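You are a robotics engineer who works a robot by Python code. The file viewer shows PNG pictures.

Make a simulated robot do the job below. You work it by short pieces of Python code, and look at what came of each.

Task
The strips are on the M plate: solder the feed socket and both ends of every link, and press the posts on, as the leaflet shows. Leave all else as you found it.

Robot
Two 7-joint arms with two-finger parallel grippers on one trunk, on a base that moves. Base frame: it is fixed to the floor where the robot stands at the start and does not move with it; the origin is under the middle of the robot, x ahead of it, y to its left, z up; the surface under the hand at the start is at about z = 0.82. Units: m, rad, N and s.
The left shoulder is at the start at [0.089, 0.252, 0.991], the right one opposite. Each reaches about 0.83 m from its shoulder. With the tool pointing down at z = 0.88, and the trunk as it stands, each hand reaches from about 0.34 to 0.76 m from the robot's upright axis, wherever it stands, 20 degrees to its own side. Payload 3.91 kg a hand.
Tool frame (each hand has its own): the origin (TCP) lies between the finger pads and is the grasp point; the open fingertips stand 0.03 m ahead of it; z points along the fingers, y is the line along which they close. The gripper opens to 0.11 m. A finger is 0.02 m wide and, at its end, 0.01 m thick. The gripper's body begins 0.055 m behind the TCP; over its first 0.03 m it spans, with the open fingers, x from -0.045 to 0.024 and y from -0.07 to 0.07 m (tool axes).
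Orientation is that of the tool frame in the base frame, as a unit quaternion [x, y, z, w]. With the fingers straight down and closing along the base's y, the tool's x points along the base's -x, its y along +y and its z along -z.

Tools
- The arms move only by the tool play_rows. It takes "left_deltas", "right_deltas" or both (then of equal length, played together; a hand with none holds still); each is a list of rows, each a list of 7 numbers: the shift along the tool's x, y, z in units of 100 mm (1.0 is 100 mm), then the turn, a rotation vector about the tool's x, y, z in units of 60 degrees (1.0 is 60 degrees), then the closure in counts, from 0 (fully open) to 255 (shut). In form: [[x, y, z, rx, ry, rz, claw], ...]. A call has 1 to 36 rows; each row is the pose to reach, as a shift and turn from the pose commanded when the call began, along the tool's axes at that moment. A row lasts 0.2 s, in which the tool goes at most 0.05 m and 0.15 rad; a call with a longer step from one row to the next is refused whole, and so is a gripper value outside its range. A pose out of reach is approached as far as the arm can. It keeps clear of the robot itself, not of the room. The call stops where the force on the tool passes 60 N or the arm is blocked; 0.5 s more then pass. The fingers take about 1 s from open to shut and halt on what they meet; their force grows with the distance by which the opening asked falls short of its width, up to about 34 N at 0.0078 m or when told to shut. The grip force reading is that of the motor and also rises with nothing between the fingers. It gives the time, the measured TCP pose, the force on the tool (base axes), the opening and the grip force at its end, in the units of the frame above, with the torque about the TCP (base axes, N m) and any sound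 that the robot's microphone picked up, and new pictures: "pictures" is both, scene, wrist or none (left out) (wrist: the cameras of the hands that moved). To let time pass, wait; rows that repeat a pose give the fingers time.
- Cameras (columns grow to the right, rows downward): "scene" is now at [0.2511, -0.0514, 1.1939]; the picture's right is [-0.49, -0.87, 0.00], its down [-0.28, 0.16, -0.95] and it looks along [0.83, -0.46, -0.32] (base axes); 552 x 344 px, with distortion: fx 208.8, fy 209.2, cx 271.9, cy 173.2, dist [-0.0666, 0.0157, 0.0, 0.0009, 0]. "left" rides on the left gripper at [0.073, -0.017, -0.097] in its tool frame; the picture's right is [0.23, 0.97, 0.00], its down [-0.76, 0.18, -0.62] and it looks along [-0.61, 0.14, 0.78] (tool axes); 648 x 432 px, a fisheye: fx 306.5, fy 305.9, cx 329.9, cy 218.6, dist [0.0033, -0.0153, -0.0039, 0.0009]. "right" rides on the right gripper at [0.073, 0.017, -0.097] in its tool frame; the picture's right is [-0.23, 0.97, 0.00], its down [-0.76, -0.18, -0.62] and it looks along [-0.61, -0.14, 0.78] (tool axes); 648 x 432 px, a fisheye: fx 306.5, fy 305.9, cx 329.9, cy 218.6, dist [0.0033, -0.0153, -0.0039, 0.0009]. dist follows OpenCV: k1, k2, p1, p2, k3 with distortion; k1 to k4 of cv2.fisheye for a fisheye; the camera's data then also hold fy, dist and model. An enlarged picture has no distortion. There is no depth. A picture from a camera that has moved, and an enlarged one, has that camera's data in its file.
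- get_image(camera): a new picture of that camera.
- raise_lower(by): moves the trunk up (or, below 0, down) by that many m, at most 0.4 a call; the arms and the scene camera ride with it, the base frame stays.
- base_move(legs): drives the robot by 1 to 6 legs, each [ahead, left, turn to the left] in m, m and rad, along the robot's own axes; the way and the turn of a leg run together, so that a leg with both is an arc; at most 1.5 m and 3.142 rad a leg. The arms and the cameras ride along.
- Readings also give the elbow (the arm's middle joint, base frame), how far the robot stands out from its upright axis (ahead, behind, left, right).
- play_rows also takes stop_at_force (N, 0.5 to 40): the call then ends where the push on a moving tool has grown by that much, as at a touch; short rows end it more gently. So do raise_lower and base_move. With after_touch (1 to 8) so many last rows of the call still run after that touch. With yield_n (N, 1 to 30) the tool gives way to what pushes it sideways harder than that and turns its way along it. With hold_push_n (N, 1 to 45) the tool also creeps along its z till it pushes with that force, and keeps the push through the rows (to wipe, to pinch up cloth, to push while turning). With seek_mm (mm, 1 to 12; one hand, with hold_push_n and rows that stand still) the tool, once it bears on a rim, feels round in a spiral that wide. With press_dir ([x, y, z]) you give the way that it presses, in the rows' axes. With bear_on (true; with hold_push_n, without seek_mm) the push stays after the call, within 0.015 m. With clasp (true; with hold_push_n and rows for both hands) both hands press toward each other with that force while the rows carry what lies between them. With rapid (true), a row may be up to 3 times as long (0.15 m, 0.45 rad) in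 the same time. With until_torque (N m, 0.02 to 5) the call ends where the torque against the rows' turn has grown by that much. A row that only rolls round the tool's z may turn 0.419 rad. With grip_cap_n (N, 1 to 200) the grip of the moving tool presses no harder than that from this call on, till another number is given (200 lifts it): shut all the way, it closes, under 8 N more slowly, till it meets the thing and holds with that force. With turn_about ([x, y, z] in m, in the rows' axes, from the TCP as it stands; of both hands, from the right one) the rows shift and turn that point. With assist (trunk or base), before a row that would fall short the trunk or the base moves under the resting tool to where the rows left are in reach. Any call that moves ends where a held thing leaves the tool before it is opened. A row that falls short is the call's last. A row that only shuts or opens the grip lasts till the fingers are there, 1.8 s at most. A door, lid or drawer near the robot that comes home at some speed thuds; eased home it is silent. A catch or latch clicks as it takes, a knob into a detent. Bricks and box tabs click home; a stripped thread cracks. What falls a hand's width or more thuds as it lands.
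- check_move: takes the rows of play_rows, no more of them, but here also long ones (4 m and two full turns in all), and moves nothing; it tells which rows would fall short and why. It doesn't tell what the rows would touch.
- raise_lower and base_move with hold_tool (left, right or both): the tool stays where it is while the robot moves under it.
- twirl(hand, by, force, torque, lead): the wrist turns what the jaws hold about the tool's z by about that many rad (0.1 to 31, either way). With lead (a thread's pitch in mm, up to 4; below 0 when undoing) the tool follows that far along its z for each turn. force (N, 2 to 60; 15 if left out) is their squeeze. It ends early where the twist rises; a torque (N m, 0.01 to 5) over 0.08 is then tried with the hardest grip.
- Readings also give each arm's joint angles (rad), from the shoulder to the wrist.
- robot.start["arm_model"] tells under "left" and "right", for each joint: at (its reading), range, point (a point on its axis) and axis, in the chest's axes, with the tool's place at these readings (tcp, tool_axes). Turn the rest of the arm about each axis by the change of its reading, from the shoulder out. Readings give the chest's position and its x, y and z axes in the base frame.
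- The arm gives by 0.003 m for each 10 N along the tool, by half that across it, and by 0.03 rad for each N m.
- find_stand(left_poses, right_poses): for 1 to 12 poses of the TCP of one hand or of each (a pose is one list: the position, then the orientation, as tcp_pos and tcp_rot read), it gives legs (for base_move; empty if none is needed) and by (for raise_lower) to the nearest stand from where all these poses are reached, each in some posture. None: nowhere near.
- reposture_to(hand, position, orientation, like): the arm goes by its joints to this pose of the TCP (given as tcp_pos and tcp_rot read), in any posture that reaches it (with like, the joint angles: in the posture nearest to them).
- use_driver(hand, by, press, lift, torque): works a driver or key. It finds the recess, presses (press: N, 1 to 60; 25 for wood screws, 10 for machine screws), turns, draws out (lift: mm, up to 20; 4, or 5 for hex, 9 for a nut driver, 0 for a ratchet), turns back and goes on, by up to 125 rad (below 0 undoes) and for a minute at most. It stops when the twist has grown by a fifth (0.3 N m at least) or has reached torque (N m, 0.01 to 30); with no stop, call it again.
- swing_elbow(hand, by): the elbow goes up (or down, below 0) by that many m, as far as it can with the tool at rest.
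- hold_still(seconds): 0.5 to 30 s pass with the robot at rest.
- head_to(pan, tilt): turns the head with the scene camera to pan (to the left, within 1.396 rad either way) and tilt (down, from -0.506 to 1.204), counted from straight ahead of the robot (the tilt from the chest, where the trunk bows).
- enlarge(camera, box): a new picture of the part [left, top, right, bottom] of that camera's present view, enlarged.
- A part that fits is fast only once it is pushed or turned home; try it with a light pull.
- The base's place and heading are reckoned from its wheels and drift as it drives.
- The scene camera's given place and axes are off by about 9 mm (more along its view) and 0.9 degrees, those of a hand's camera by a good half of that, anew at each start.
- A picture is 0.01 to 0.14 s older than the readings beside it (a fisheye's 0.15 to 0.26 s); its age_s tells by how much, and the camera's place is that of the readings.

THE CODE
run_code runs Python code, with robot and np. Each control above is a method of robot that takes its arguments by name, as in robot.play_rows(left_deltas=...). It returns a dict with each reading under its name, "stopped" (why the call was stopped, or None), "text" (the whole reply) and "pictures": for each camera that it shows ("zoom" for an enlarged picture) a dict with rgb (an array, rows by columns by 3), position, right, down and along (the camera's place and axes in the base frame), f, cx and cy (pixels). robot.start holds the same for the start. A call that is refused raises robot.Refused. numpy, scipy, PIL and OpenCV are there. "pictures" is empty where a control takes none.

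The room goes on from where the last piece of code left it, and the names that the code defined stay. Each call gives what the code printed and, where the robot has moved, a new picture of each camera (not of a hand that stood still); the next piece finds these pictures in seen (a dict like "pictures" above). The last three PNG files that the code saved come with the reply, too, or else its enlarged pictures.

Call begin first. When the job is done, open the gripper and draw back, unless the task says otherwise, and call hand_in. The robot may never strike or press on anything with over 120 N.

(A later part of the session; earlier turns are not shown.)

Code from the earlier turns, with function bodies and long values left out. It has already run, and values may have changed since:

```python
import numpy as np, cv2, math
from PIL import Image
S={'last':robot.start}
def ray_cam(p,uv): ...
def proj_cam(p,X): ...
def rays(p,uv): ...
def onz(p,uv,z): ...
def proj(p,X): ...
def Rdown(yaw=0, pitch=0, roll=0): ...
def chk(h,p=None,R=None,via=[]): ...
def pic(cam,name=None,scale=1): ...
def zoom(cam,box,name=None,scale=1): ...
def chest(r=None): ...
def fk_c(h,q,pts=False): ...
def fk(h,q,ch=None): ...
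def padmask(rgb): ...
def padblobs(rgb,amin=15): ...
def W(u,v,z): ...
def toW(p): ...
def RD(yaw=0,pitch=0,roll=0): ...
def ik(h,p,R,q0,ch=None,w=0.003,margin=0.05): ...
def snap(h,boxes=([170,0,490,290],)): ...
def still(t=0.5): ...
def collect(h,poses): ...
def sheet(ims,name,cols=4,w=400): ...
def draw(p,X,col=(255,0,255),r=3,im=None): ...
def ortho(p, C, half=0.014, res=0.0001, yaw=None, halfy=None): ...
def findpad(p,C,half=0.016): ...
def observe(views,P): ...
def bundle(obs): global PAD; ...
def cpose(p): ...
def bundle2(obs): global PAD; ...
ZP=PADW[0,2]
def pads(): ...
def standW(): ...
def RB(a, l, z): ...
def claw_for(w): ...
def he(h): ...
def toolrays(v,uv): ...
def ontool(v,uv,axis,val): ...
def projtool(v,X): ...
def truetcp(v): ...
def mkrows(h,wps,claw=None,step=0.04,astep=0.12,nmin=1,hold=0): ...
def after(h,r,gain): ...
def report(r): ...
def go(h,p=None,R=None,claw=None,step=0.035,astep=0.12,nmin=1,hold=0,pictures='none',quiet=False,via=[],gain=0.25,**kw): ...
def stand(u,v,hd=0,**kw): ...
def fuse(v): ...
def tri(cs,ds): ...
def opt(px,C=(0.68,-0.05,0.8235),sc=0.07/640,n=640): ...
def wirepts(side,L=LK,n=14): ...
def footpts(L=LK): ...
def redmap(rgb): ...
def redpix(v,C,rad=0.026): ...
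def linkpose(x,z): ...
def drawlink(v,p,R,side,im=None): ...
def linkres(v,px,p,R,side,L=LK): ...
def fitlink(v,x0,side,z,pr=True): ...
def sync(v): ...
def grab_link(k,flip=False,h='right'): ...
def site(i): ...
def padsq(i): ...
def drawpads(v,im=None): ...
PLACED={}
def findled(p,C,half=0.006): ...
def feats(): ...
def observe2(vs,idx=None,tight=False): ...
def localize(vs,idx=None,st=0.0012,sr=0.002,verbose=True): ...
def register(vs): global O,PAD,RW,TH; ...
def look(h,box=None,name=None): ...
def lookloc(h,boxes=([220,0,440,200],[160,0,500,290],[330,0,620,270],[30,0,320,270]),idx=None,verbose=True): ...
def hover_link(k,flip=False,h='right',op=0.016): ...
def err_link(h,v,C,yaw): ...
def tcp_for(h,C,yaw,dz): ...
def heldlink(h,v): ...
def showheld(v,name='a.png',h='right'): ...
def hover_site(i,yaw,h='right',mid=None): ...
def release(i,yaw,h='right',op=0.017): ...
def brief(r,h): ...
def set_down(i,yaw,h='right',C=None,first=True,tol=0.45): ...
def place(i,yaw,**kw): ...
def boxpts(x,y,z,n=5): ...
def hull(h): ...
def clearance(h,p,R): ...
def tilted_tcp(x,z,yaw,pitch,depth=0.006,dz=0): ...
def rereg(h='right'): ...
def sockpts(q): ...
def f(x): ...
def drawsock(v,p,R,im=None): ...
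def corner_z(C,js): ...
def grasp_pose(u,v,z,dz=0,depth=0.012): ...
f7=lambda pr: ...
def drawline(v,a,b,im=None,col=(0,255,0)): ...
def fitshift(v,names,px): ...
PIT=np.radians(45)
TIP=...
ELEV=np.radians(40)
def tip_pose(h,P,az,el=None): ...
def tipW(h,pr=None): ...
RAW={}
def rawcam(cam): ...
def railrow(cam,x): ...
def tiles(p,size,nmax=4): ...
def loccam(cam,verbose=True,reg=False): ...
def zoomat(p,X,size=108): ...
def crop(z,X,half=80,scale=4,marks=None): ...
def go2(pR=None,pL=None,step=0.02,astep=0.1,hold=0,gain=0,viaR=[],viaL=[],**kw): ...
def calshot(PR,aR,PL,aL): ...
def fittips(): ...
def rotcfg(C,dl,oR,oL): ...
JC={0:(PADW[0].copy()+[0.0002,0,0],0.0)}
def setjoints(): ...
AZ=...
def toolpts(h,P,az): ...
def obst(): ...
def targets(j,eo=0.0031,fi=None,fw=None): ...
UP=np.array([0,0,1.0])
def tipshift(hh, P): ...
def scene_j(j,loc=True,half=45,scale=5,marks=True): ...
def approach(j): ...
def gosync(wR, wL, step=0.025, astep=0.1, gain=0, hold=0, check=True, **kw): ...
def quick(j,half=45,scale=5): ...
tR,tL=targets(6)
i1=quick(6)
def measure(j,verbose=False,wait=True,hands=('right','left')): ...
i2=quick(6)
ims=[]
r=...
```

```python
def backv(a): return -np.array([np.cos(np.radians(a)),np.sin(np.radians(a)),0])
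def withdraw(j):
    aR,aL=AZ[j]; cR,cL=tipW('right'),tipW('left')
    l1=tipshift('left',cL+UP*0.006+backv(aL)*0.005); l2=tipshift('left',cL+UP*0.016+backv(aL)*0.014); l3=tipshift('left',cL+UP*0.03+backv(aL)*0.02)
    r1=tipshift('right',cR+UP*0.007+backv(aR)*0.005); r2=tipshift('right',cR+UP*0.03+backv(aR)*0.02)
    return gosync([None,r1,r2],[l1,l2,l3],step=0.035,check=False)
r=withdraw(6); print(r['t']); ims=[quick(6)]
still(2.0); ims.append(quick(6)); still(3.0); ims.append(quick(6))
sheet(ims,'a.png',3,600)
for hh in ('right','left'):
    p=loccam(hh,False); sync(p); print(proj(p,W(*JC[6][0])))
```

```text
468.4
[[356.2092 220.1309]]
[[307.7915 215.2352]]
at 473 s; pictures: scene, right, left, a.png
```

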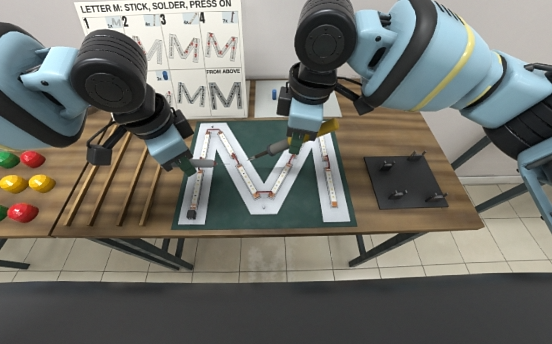

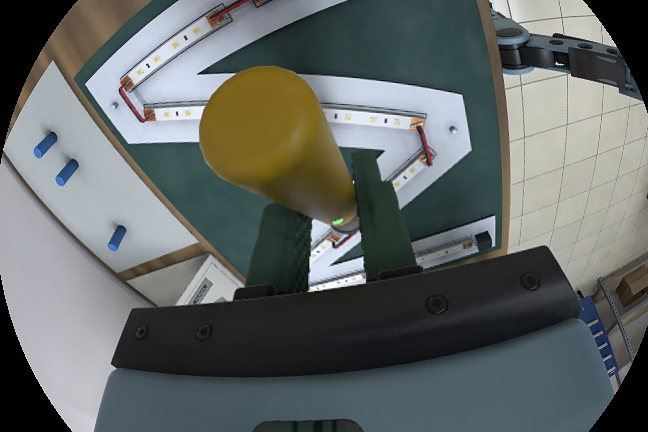

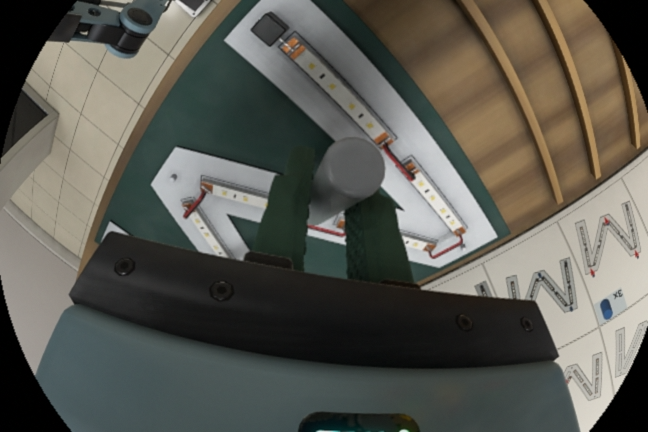

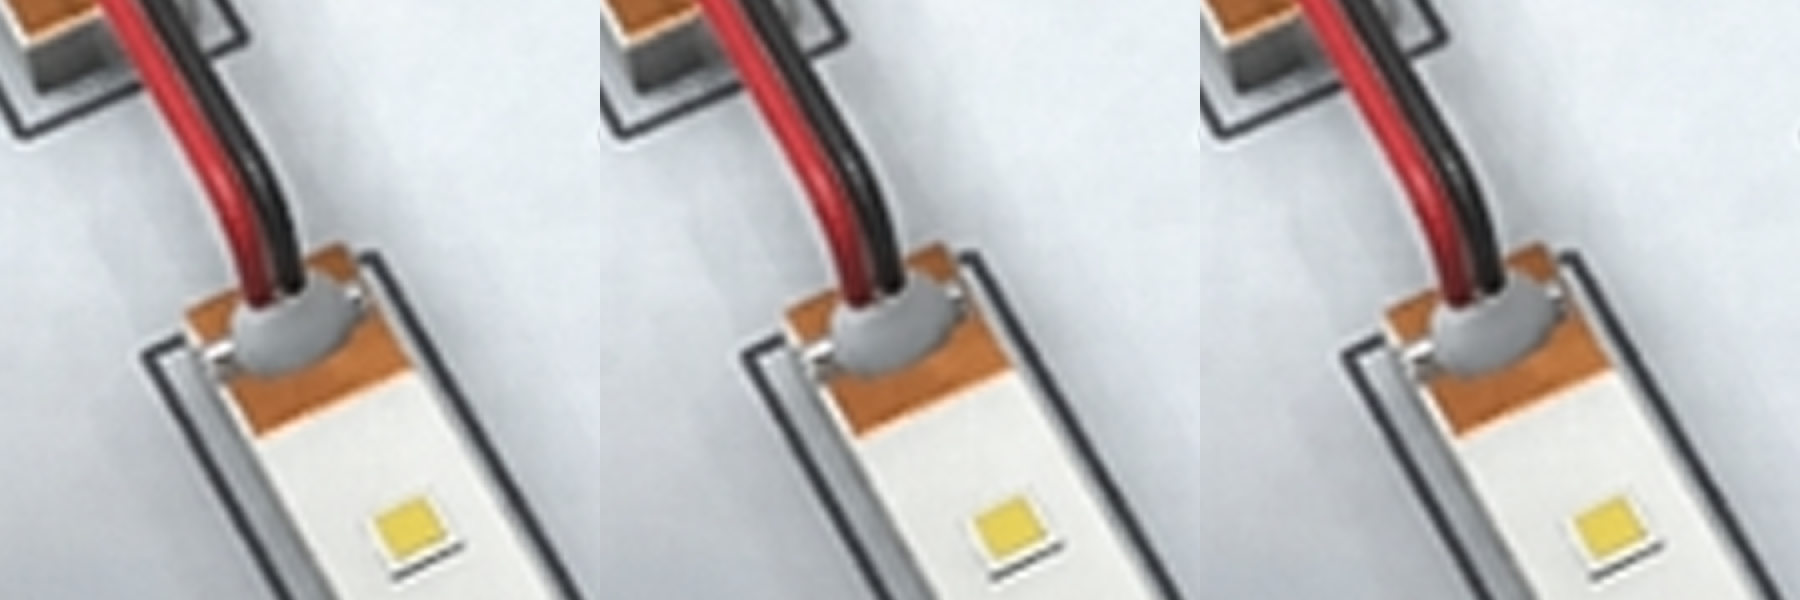

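```python
def inspect_pose(j,az,hh='right',px=(440,140),ztip=0.862):
    R=RD(np.radians(az),PIT-ELEV); t,Rm=he(hh); d=(R*Rm).apply(ray_cam(RAW[hh],px)[0]); X=W(*JC[j][0])
    zc=ztip-R.apply(TIP[hh])[2]+R.apply(t)[2]; c=X-d*((X[2]-zc)/d[2]); return c-R.apply(t),R
pR=inspect_pose(6,60); print(tipW('right',pR))
gosync([None,tipshift('right',tipW('right')+UP*0.01),pR],[tip_pose('left',(0.42,0.24,0.88),-56),None,None]); still()
p=loccam('right'); sync(p); z=zoomat(p,W(*JC[6][0])); Image.fromarray(crop(z,W(*JC[6][0]),130,4)[0]).save('a.png')
z2=zoomat(p,W(*site(2)[0]),130); x=fitlink(z2,PLACED[2][0],PLACED[2][1],ZP); print((x-PLACED[2][0])*1000,(x[:2]-site(2)[0][:2])*1000)
```

```text
[0.5448 0.079  0.862 ]
   loc n 29 shift mm [-1.03 -1.01 -0.01] rot mrad [ 1.7 -0.9 -0.7] res 0.13
link [0.4614 0.088  0.4907] deg 28.1 rms 0.56 1674
[ 0.0197  0.6403 -5.2515] [0.3062 1.3461]
at 477 s; pictures: scene, right, left, a.png
```

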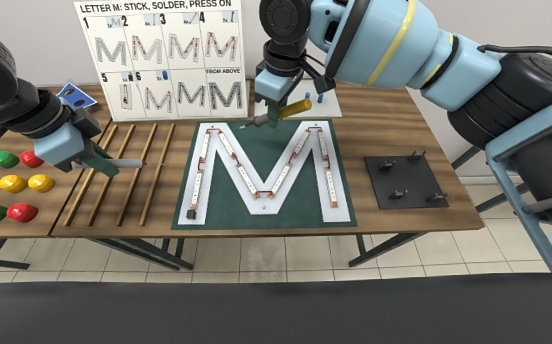

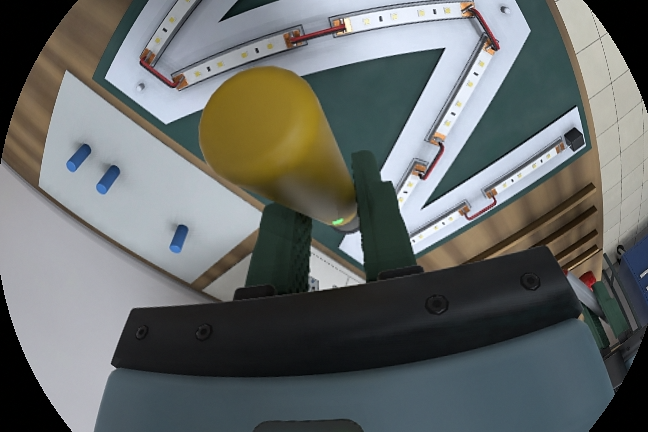

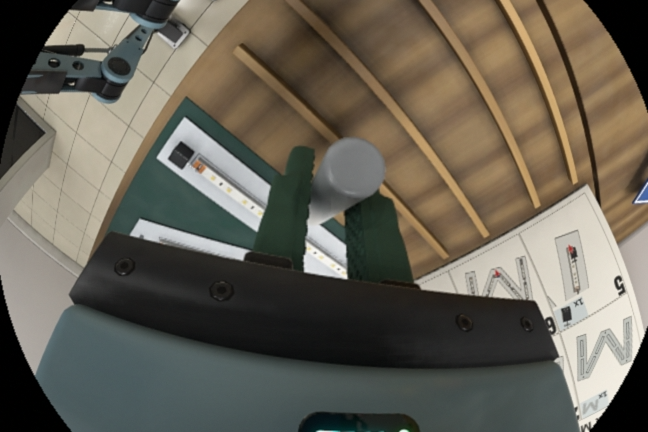

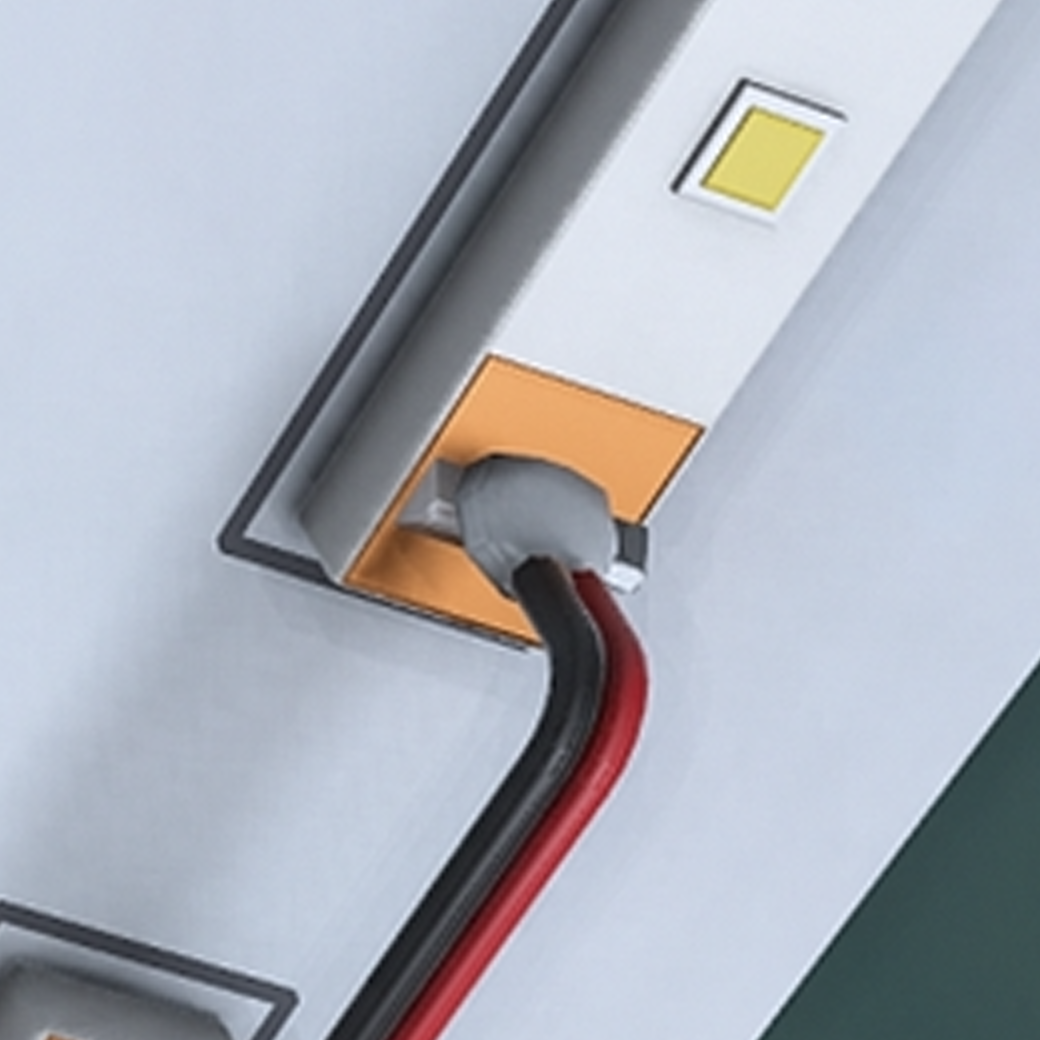

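```python
PLACED[2]=(np.array([0.4616,0.0879,0.492]),PLACED[2][1]); setjoints()
def targets(j,eo=0.0034,fi=None,fw=None):
    C,ea=JC[j]; e=np.array([np.cos(ea),np.sin(ea),0]); n=np.array([-e[1],e[0],0]); aR,aL=np.radians(AZ[j])
    back=lambda a:-np.array([np.cos(a),np.sin(a),0])
    s=np.sign((back(aR)-back(aL))@n)
    if fi is None: fi=0.0024 if j in (3,7,11) else 0.0018
    if fw is None: fw=0.0024
    return C+e*eo+n*s*fi+[0,0,0.0008], C+e*eo-n*s*fw+[0,0,0.0006]
def hov(j):
    tR,tL=targets(j); aR,aL=AZ[j]
    return tR+UP*0.009+backv(aR)*0.002, tL+UP*0.010+backv(aL)*0.008
def approach(j):
    tR,tL=targets(j); aR,aL=AZ[j]; zs=0.866; hR,hL=hov(j)
    cR,cL=tipW('right'),tipW('left')
    vR=[tipshift('right',np.r_[cR[:2],max(cR[2],zs)]),tip_pose('right',np.r_[tR[:2],zs]+backv(aR)*0.008,aR)]
    vL=[tipshift('left',np.r_[cL[:2],max(cL[2],zs)]),tip_pose('left',np.r_[tL[:2],zs]+backv(aL)*0.014,aL)]
    gosync(vR,vL,gain=0.25)
    E=measure(j)
    gosync([tip_pose('right',hR+UP*0.008+backv(aR)*0.002,aR)],[tip_pose('left',hL+UP*0.008+backv(aL)*0.002,aL)],step=0.01)
    E=measure(j)
    gosync([tipshift('right',hR)],[tipshift('left',hL)],step=0.005)
    return measure(j)
E=approach(6); ims=[scene_j(6)]
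tR,tL=targets(6)
r=gosync([tipshift('right',tR+UP*0.002),tipshift('right',tR-UP*0.0015)],[None,None],step=0.005,check=False); t0=r['t']; print(r['t'],r['right_ft_force']); ims.append(quick(6))
E=measure(6,wait=False,hands=('right',))
for k in range(2):
    r=still(0.5); print(r['t'],r['right_ft_force']); report(r); ims.append(quick(6))
sheet(ims,'a.png',4,450)
```

```text
J 6 t 479.1 iron off [-0.28 -8.17 36.49] wire off [-7.75 11.18 36.49]
   J 6 t 480.7 iron off [-1.01 -4.5  16.31] wire off [-5.23  9.45 17.47]
   J 6 t 482.0 iron off [ 0.17 -1.43  8.75] wire off [-4.51  6.73  9.65]
482.9 [-0.4, 0.4, -0.2]
   J 6 t 482.9 iron off [-0.62 -0.69  0.43] wire off [-4.51  6.73  9.65]
483.4 [0.1, -0.3, 0.7]
483.9 [-0.5, 0.1, 0.5]
at 484 s; pictures: scene, right, left, a.png
```

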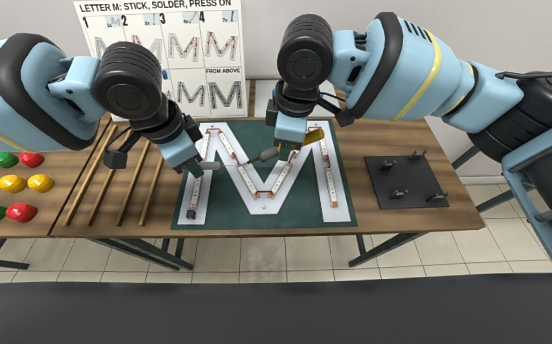

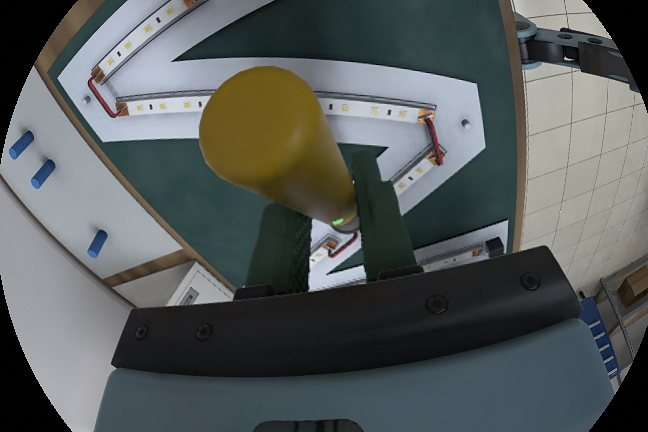

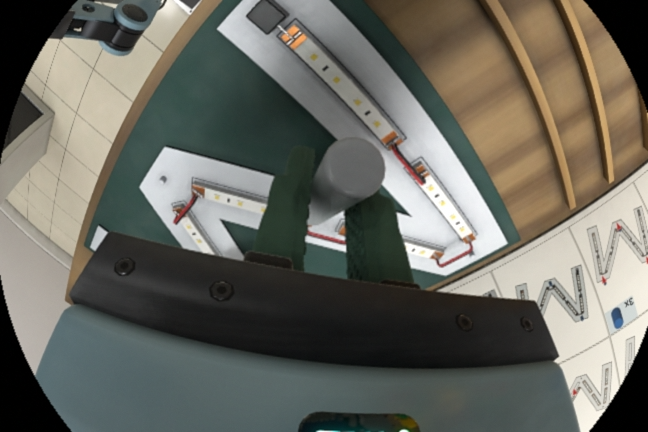

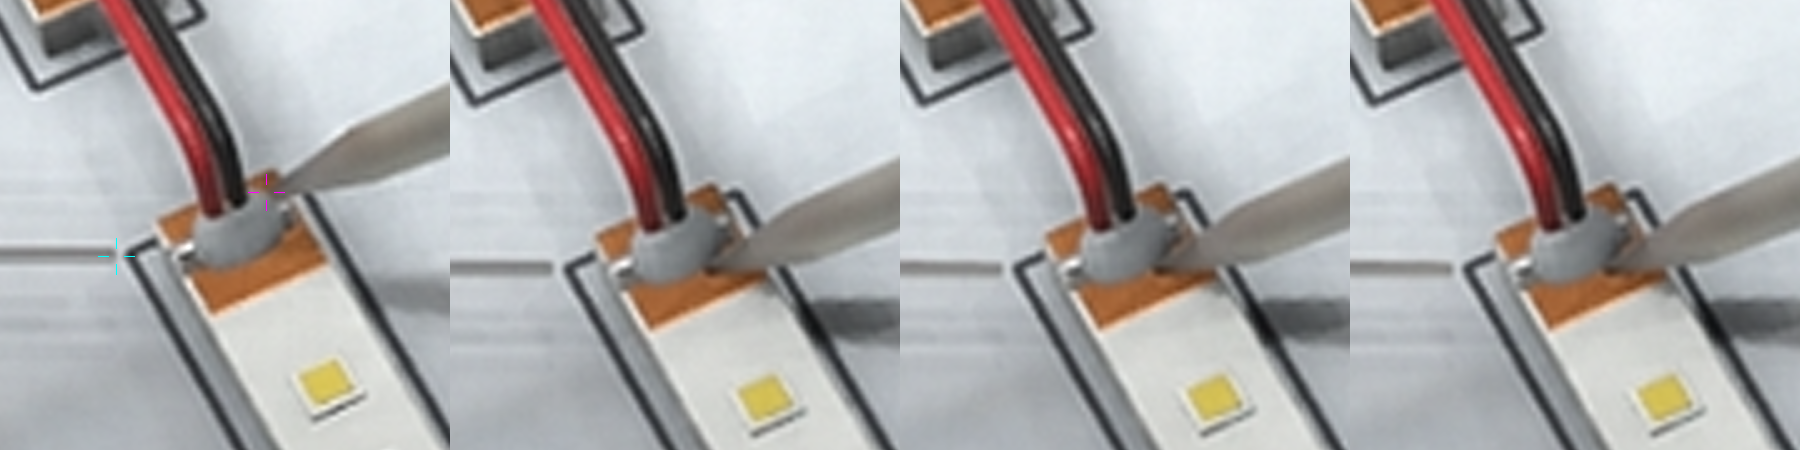

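```python
def change(a,b): return np.abs(cv2.GaussianBlur(a,(0,0),4).astype(float)-cv2.GaussianBlur(b,(0,0),4))[190:310,160:300].mean()
E=measure(6,wait=False,hands=('right',)); ref=ims[-1]; ims=[]
for k in range(4):
    r=still(0.5); report(r); ims.append(quick(6)); d=change(ims[-1],ref); print(r['t'],r['right_ft_force'],d)
    if d>7: break
sheet(ims,'a.png',4,450)
```

```text
J 6 t 483.9 iron off [-0.26 -0.14 -0.08] wire off [-4.51  6.73  9.65]
484.4 [0.5, 0.1, 1.2] 0.8913293650793651
484.9 [-0.3, -0.7, -1.2] 0.8141468253968254
485.4 [0.5, 0.6, 0.8] 1.115515873015873
485.9 [0.2, -0.3, 0.6] 1.1945833333333333
at 486 s; pictures: scene, a.png
```

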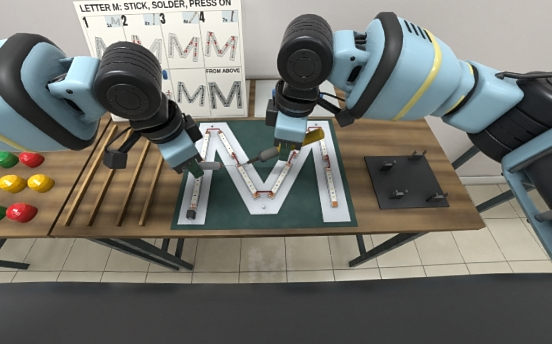

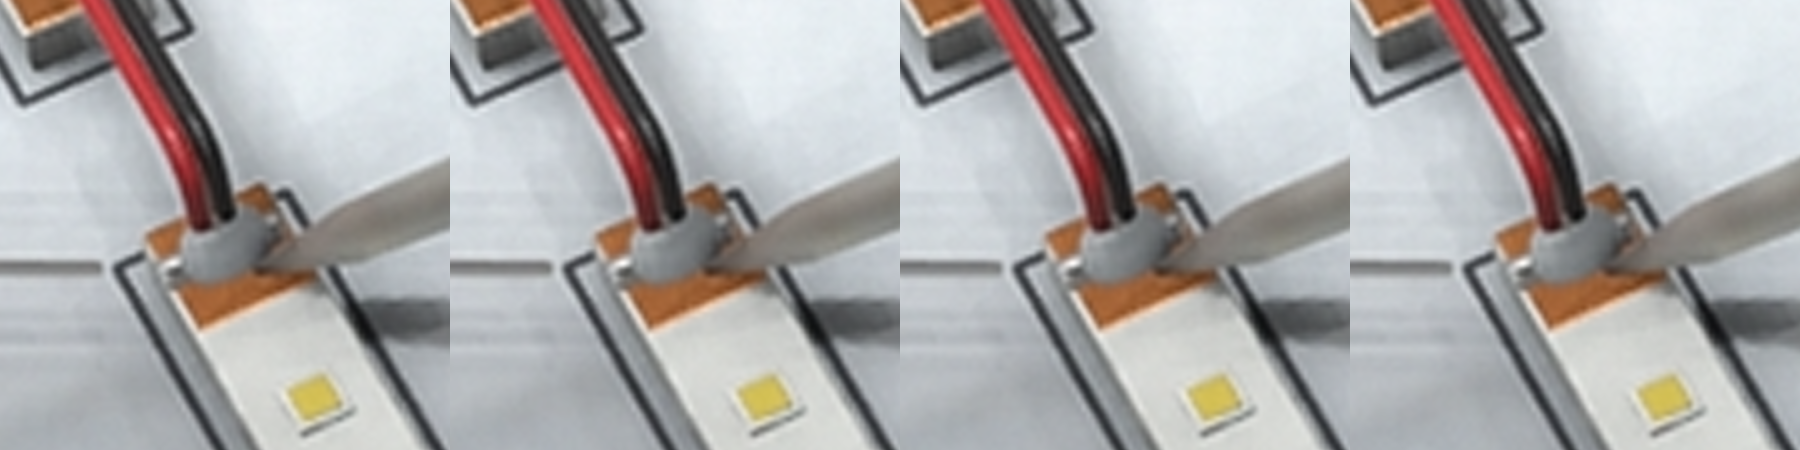

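```python
r=gosync([None],[tipshift('left',tL+UP*0.0003)],step=0.02,check=False); print(r['t'],r['right_ft_force'],r['left_ft_force']); ims=[quick(6)]
r=still(0.5); report(r); print(r['t']); ims.append(quick(6)); E=measure(6,wait=False)
sheet(ims,'a.png',2,700)
```

```text
486.5 [0.1, 0.5, 0.4] [-0.3, 0.7, -0.3]
487.0
   J 6 t 487.0 iron off [-0.42 -0.15 -0.02] wire off [-0.35  0.09  1.18]
at 487 s; pictures: scene, left, a.png
```

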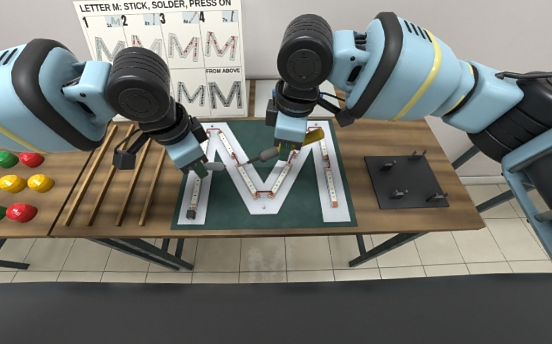

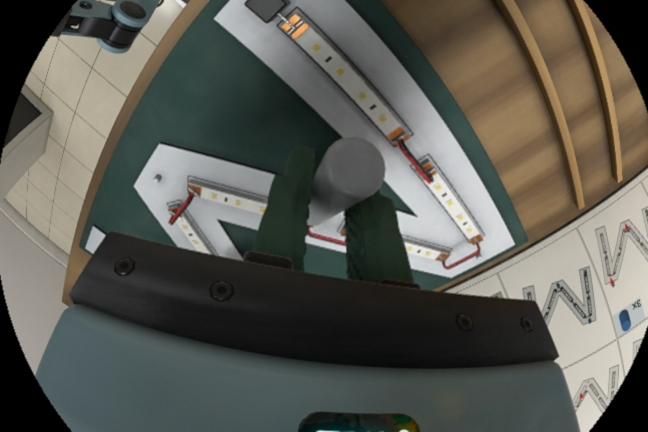

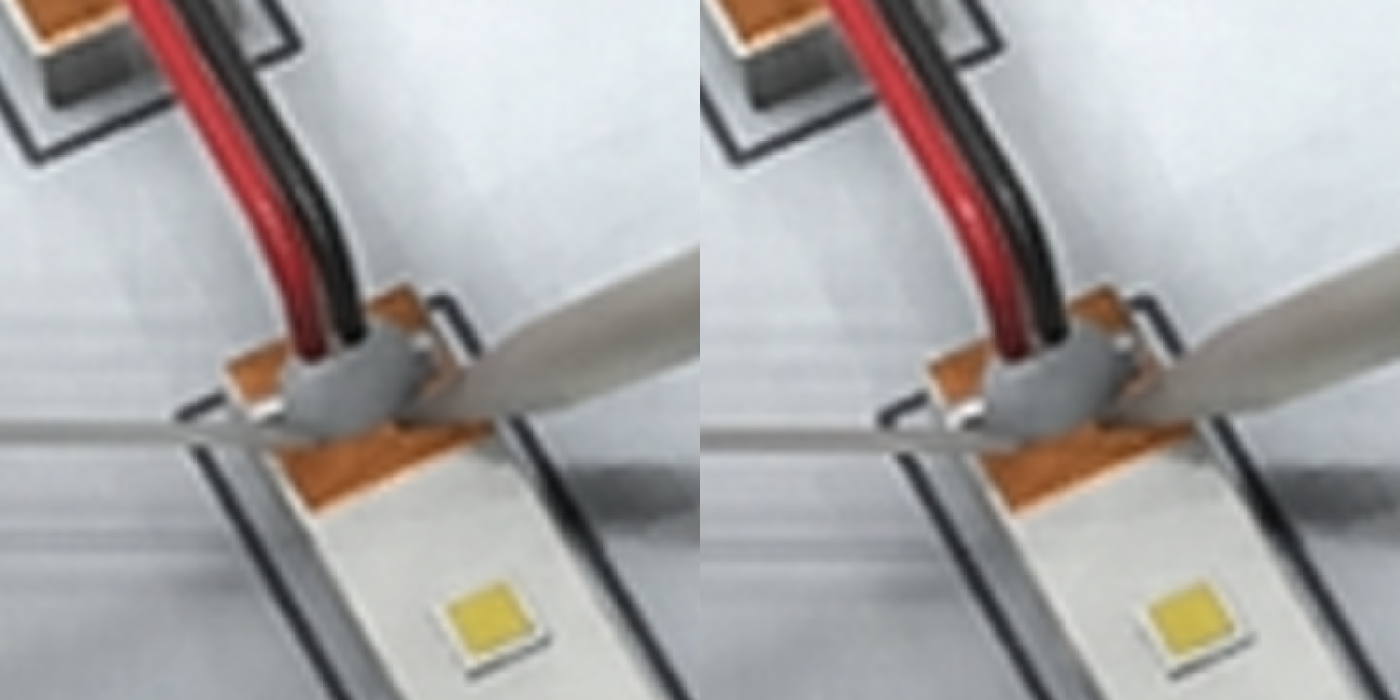

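```python
r=withdraw(6); print(r['t']); ims=[quick(6)]
E=approach(5); ims.append(scene_j(5)); sheet(ims,'a.png',2,600)
```

```text
488.0
   J 5 t 490.0 iron off [ 0.29 -7.9  33.82] wire off [-10.3   10.17  34.59]
   J 5 t 491.3 iron off [-0.03 -3.68 17.07] wire off [-6.54  6.27 18.3 ]
   J 5 t 492.6 iron off [ 0.31 -2.03  8.77] wire off [-5.45  5.77 10.46]
at 493 s; pictures: scene, right, left, a.png
```

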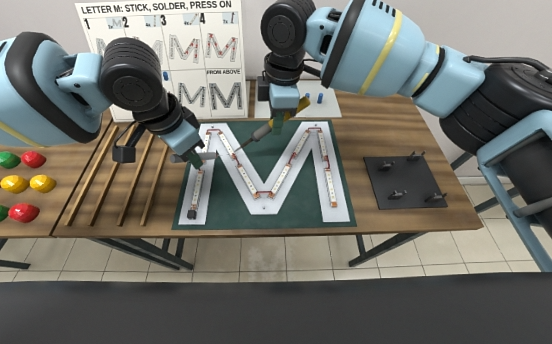

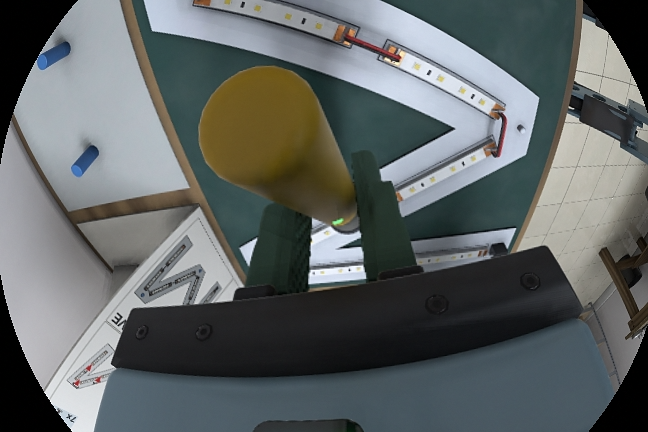

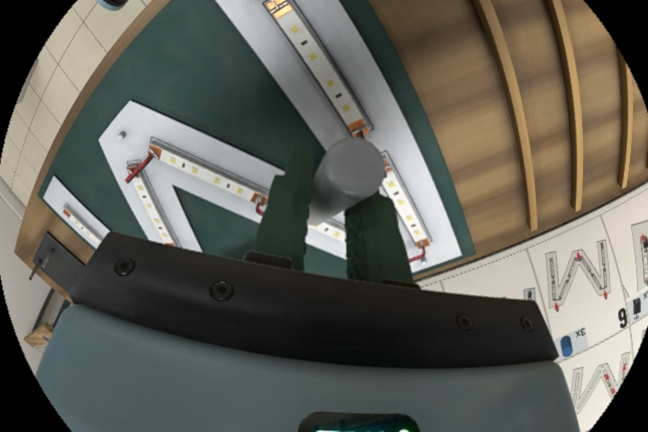

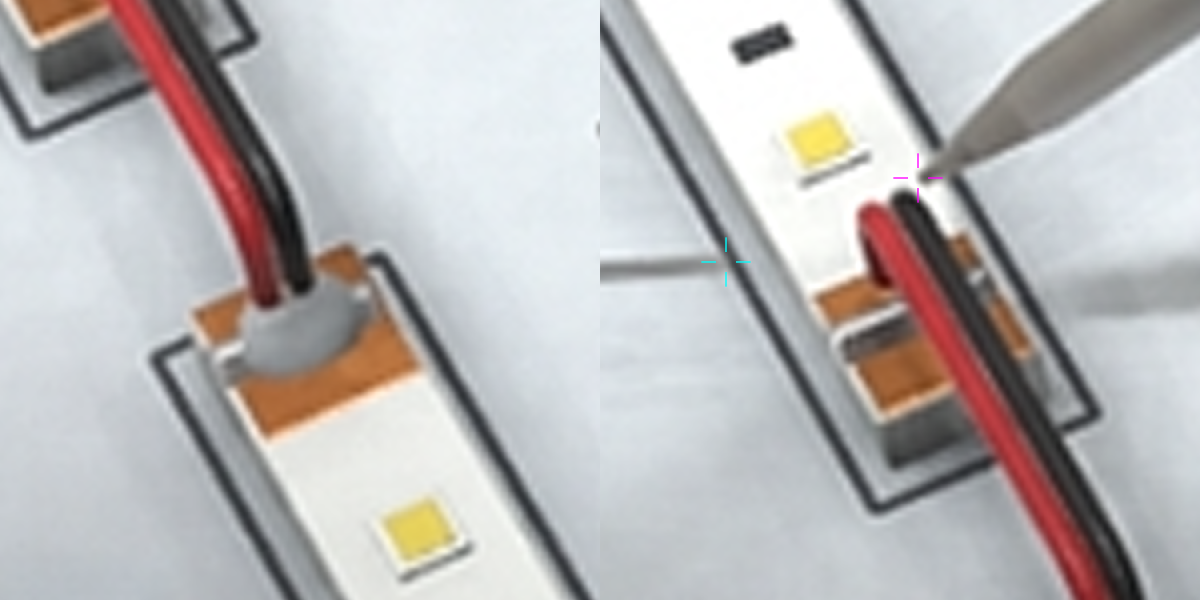

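```python
j=5; tR,tL=targets(j,eo=0.0029)
ims=[]
r=gosync([tipshift('right',tR+UP*0.002),tipshift('right',tR-UP*0.002)],[None,None],step=0.005,check=False); print(r['t'],r['right_ft_force']); ims.append(quick(j))
r=still(1.3); print(r['t'],r['right_ft_force']); ims.append(quick(j)); E=measure(j,wait=False,hands=('right',))
r=gosync([None],[tipshift('left',tL-UP*0.0005)],step=0.02,check=False); print(r['t'],r['right_ft_force'],r['left_ft_force']); ims.append(quick(j))
r=still(0.5); report(r); print(r['t'],r['right_ft_force'],r['left_ft_force']); ims.append(quick(j)); E=measure(j,wait=False)
sheet(ims,'a.png',4,450)
```

```text
493.4 [-0.1, 0.6, 0.3]
494.7 [-0.4, -0.5, 1.6]
   J 5 t 494.7 iron off [-0.49  0.4  -0.09] wire off [-5.45  5.77 10.46]
495.3 [0.2, 0.4, 0.8] [0.9, -0.3, 1.0]
495.8 [-0.3, -0.2, 0.4] [-0.4, 0.2, -0.2]
   J 5 t 495.8 iron off [-0.49  0.44 -0.11] wire off [-1.02 -0.36 -0.01]
at 496 s; pictures: scene, right, left, a.png
```

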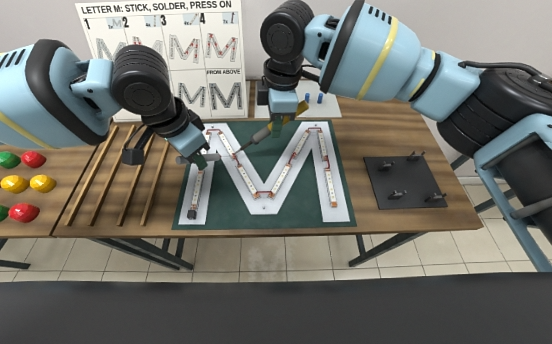

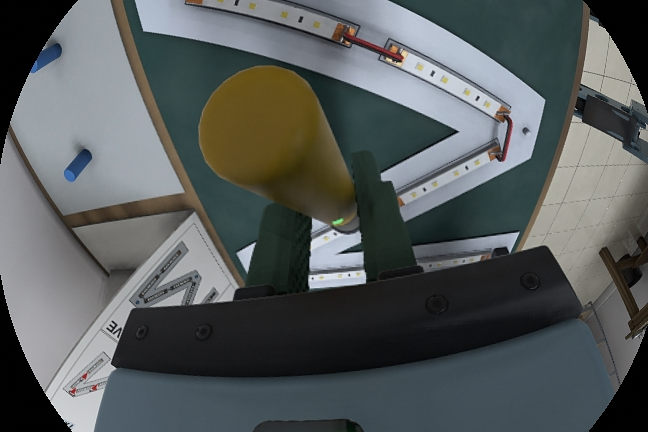

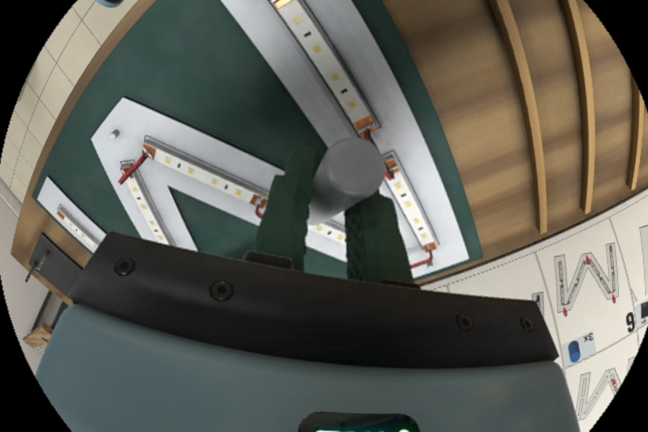

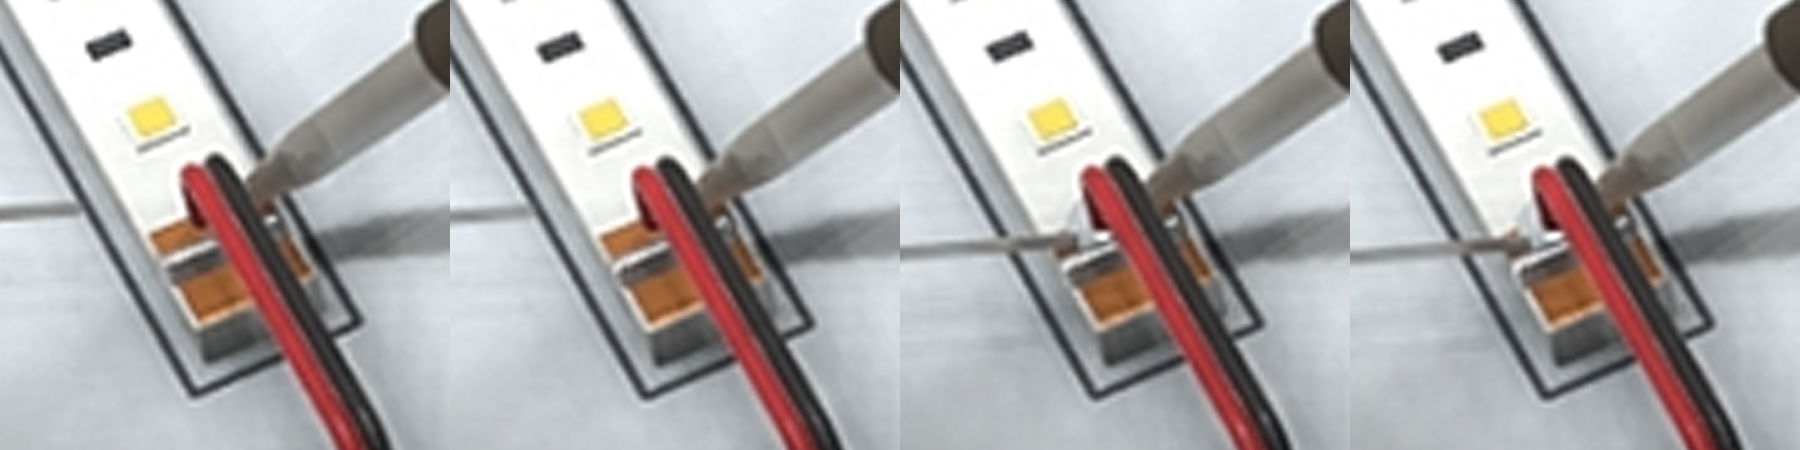

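```python
a=quick(j,30,11)
r=still(0.5); report(r); print(r['t']); b=quick(j,30,11)
sheet([a,b],'a.png',2,660)
```

```text
496.3
at 496 s; pictures: scene, a.png
```

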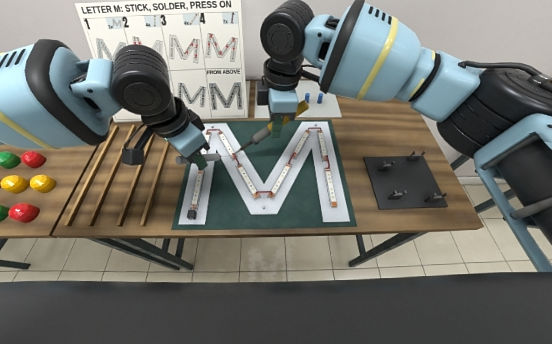

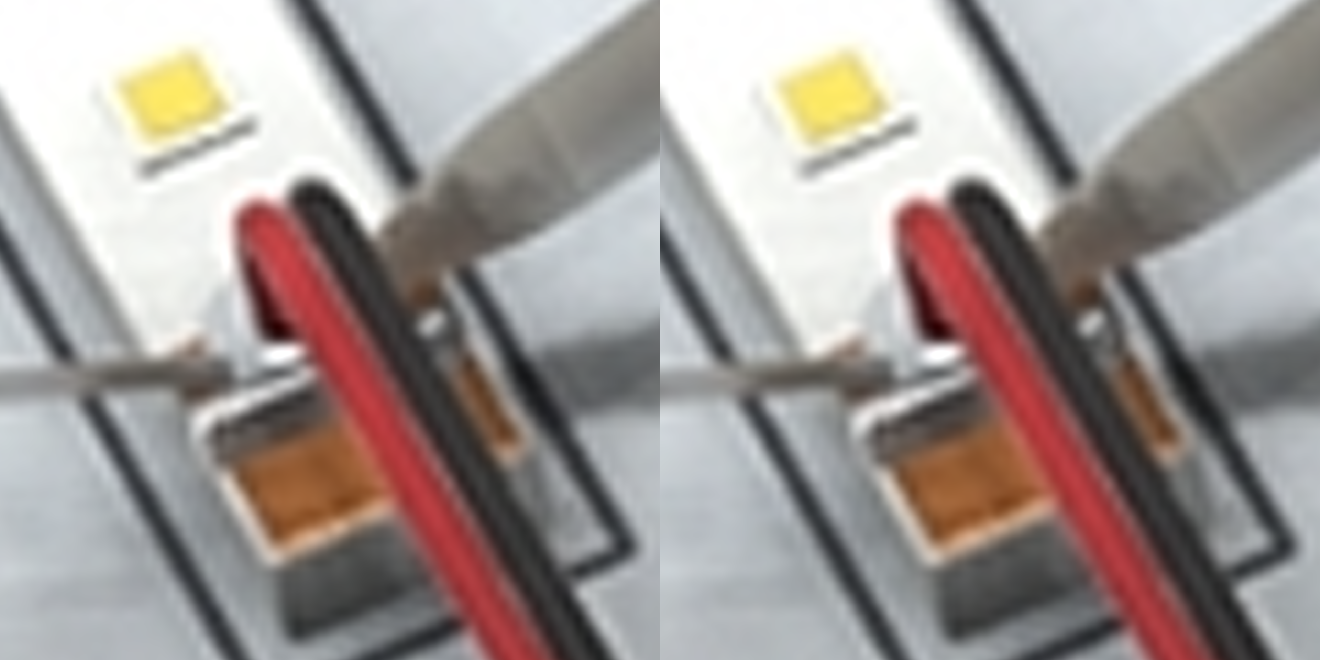

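```python
r=withdraw(5); print(r['t']); a=quick(5,30,11); still(2); b=quick(5,30,11); sheet([a,b],'b.png',2,660)
pR=inspect_pose(5,100,px=(440,150)); print(tipW('right',pR),clearance('right',*pR))
gosync([None,tipshift('right',tipW('right')+UP*0.01),pR],[tip_pose('left',(0.42,0.24,0.88),-56),None,None]); still()
p=loccam('right'); sync(p); z=zoomat(p,W(*site(2)[0])); Image.fromarray(crop(z,W(*site(2)[0]),200,3)[0]).save('a.png')
x=fitlink(z,PLACED[2][0],PLACED[2][1],ZP); print((x-PLACED[2][0])*1000,(x[:2]-site(2)[0][:2])*1000)
```

```text
497.3
[0.5547 0.1498 0.862 ] {'maxu': np.float64(0.6513), 'leaf': np.float64(0.0884), 'minz': np.float64(1.0166)}
   loc n 26 shift mm [-1.28 -1.61  0.1 ] rot mrad [-0.7  0.7 -0.9] res 0.16
link [0.4609 0.0882 0.4906] deg 28.1 rms 0.56 2130
[-0.6762  0.285  -1.4308] [-0.194   1.5269]
at 503 s; pictures: scene, right, left, b.png, a.png
```

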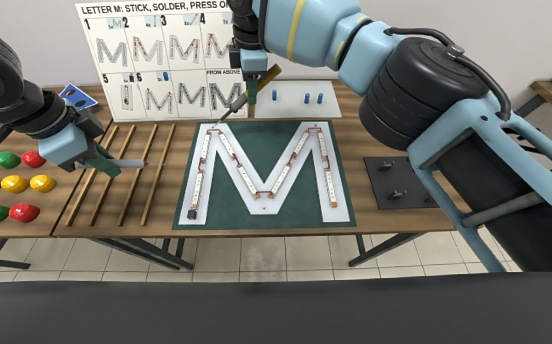

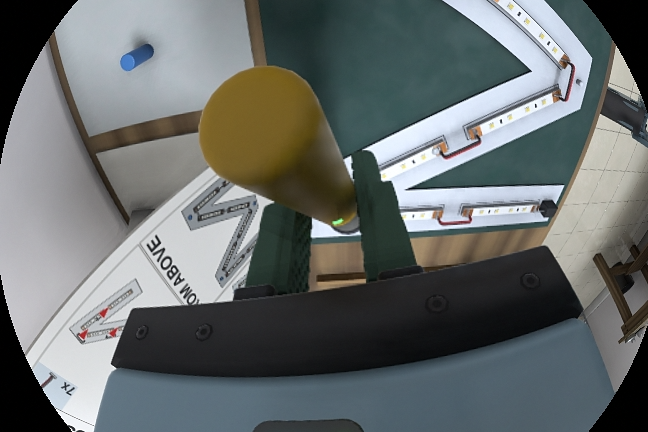

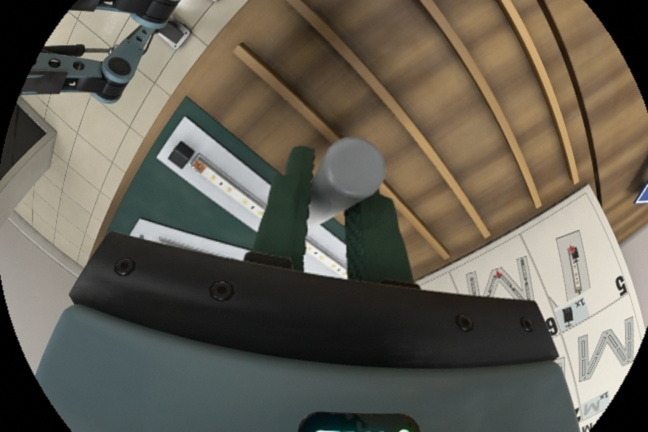

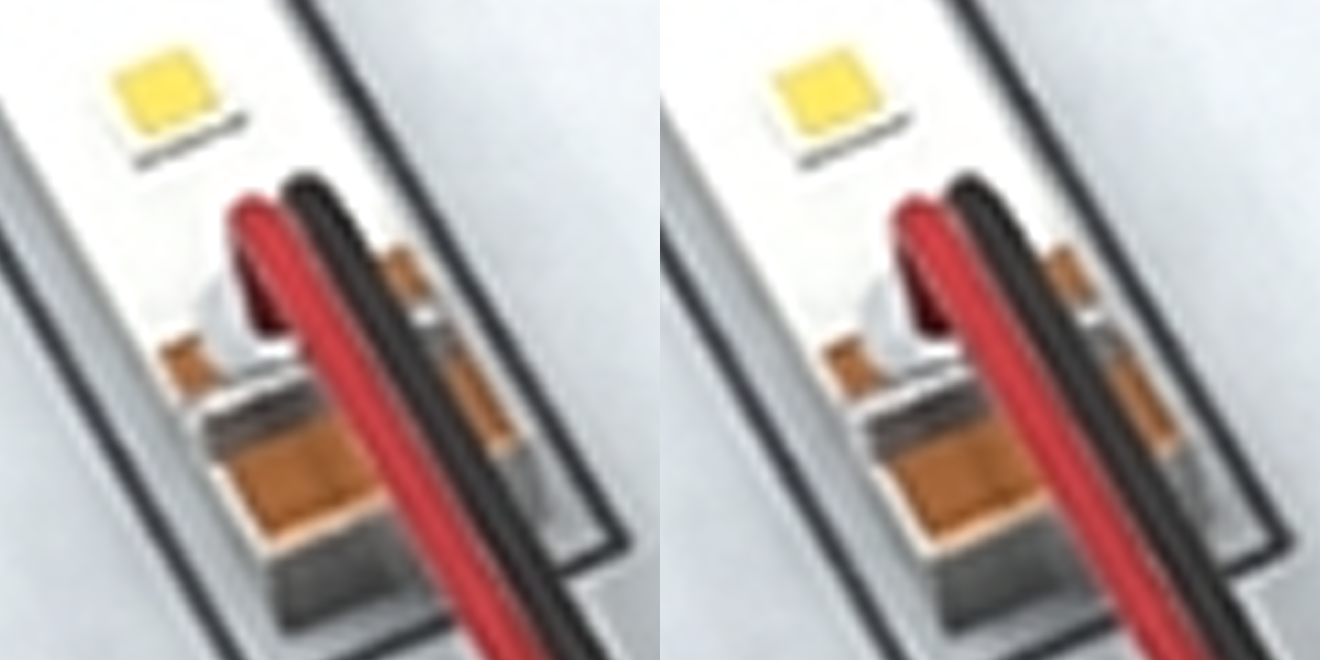

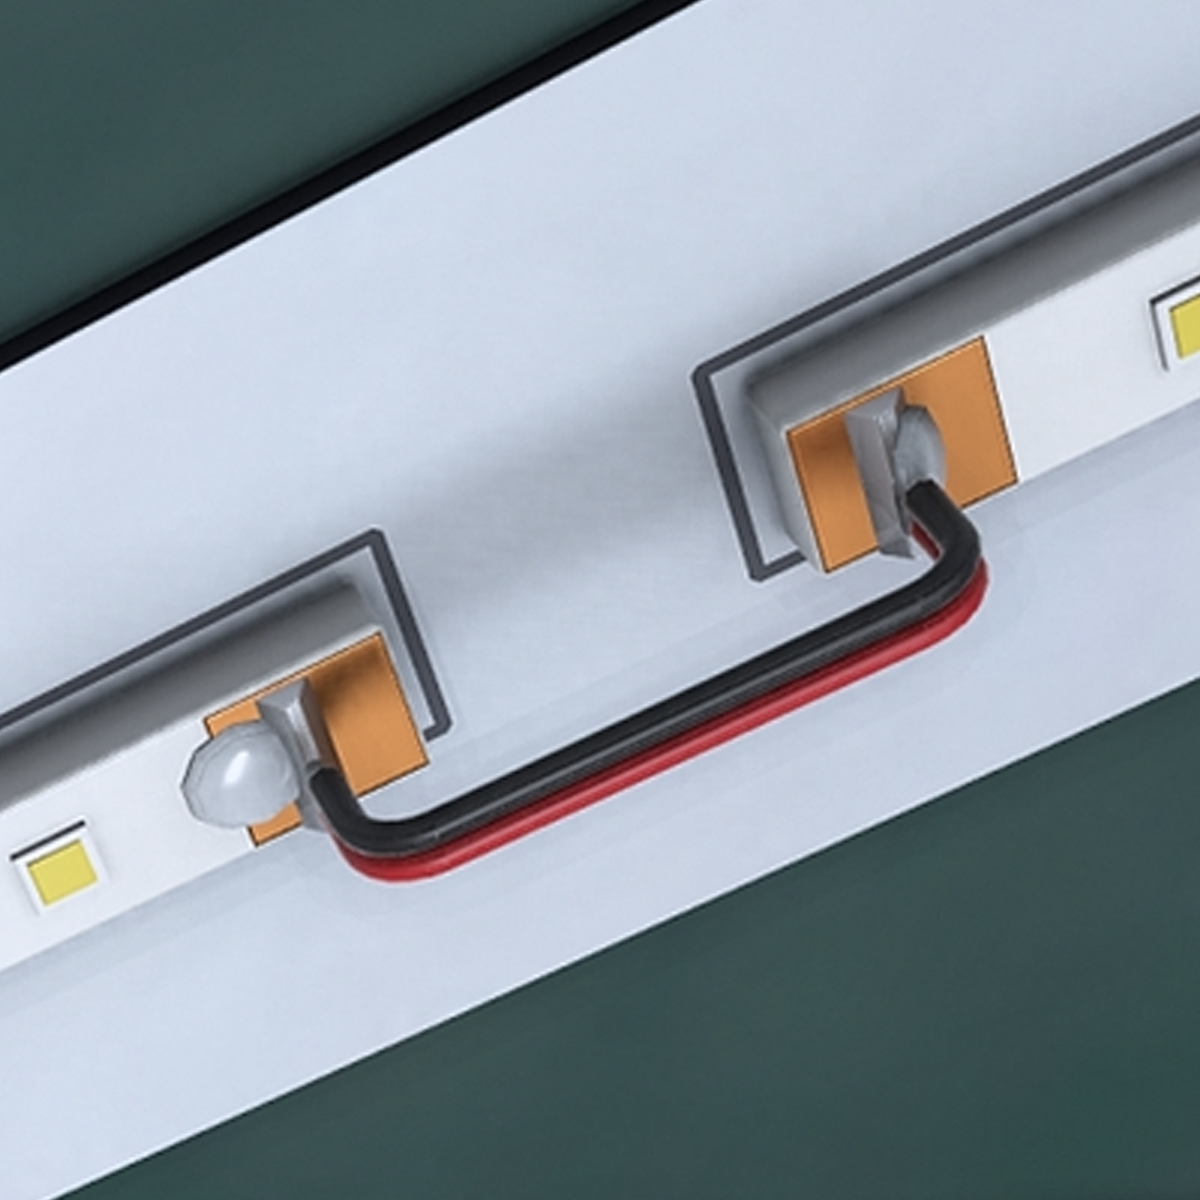

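```python
def close_pose(X,az,pitch=0.6,px=(440,60),ztcp=0.91,hh='right'):
    R=RD(np.radians(az),pitch); t,Rm=he(hh); d=(R*Rm).apply(ray_cam(RAW[hh],px)[0]); X=W(*X)
    zc=ztcp+R.apply(t)[2]; c=X-d*((X[2]-zc)/d[2]); return c-R.apply(t),R
CV=[]
for az in (110,20):
    pR=close_pose(site(2)[0],az); print(tipW('right',pR),toW(pR[0]),clearance('right',*pR))
    cR=tipW('right'); tw=tipW('right',pR)
    gosync([tipshift('right',np.r_[cR[:2],0.90]),(pR[0]+UP*0.03,pR[1]),pR],[tip_pose('left',(0.40,0.36,0.9),-56),None,None]); still()
    p=loccam('right'); sync(p); CV.append([zoomat(p,W(*JC[k][0])) for k in (5,6)])
sheet([crop(z,W(*JC[k][0]),130,3)[0] for zz in CV for z,k in zip(zz,(5,6))],'a.png',2,780)
```

```text
[0.48   0.2378 0.8749] [0.5297 0.1012 0.91  ] {'maxu': np.float64(0.6331), 'leaf': np.float64(0.0722), 'minz': np.float64(0.9156)}
   loc n 5 shift mm [-0.29 -1.92  0.47] rot mrad [-0.9  1.3 -0.7] res 0.06
[0.6123 0.0678 0.8749] [0.4756 0.018  0.91  ] {'maxu': np.float64(0.4908), 'leaf': np.float64(0.2201), 'minz': np.float64(0.9156)}
   loc n 34 shift mm [-0.69 -1.84 -0.68] rot mrad [ 2.2  1.  -1.4] res 0.15
at 511 s; pictures: scene, right, left, a.png
```

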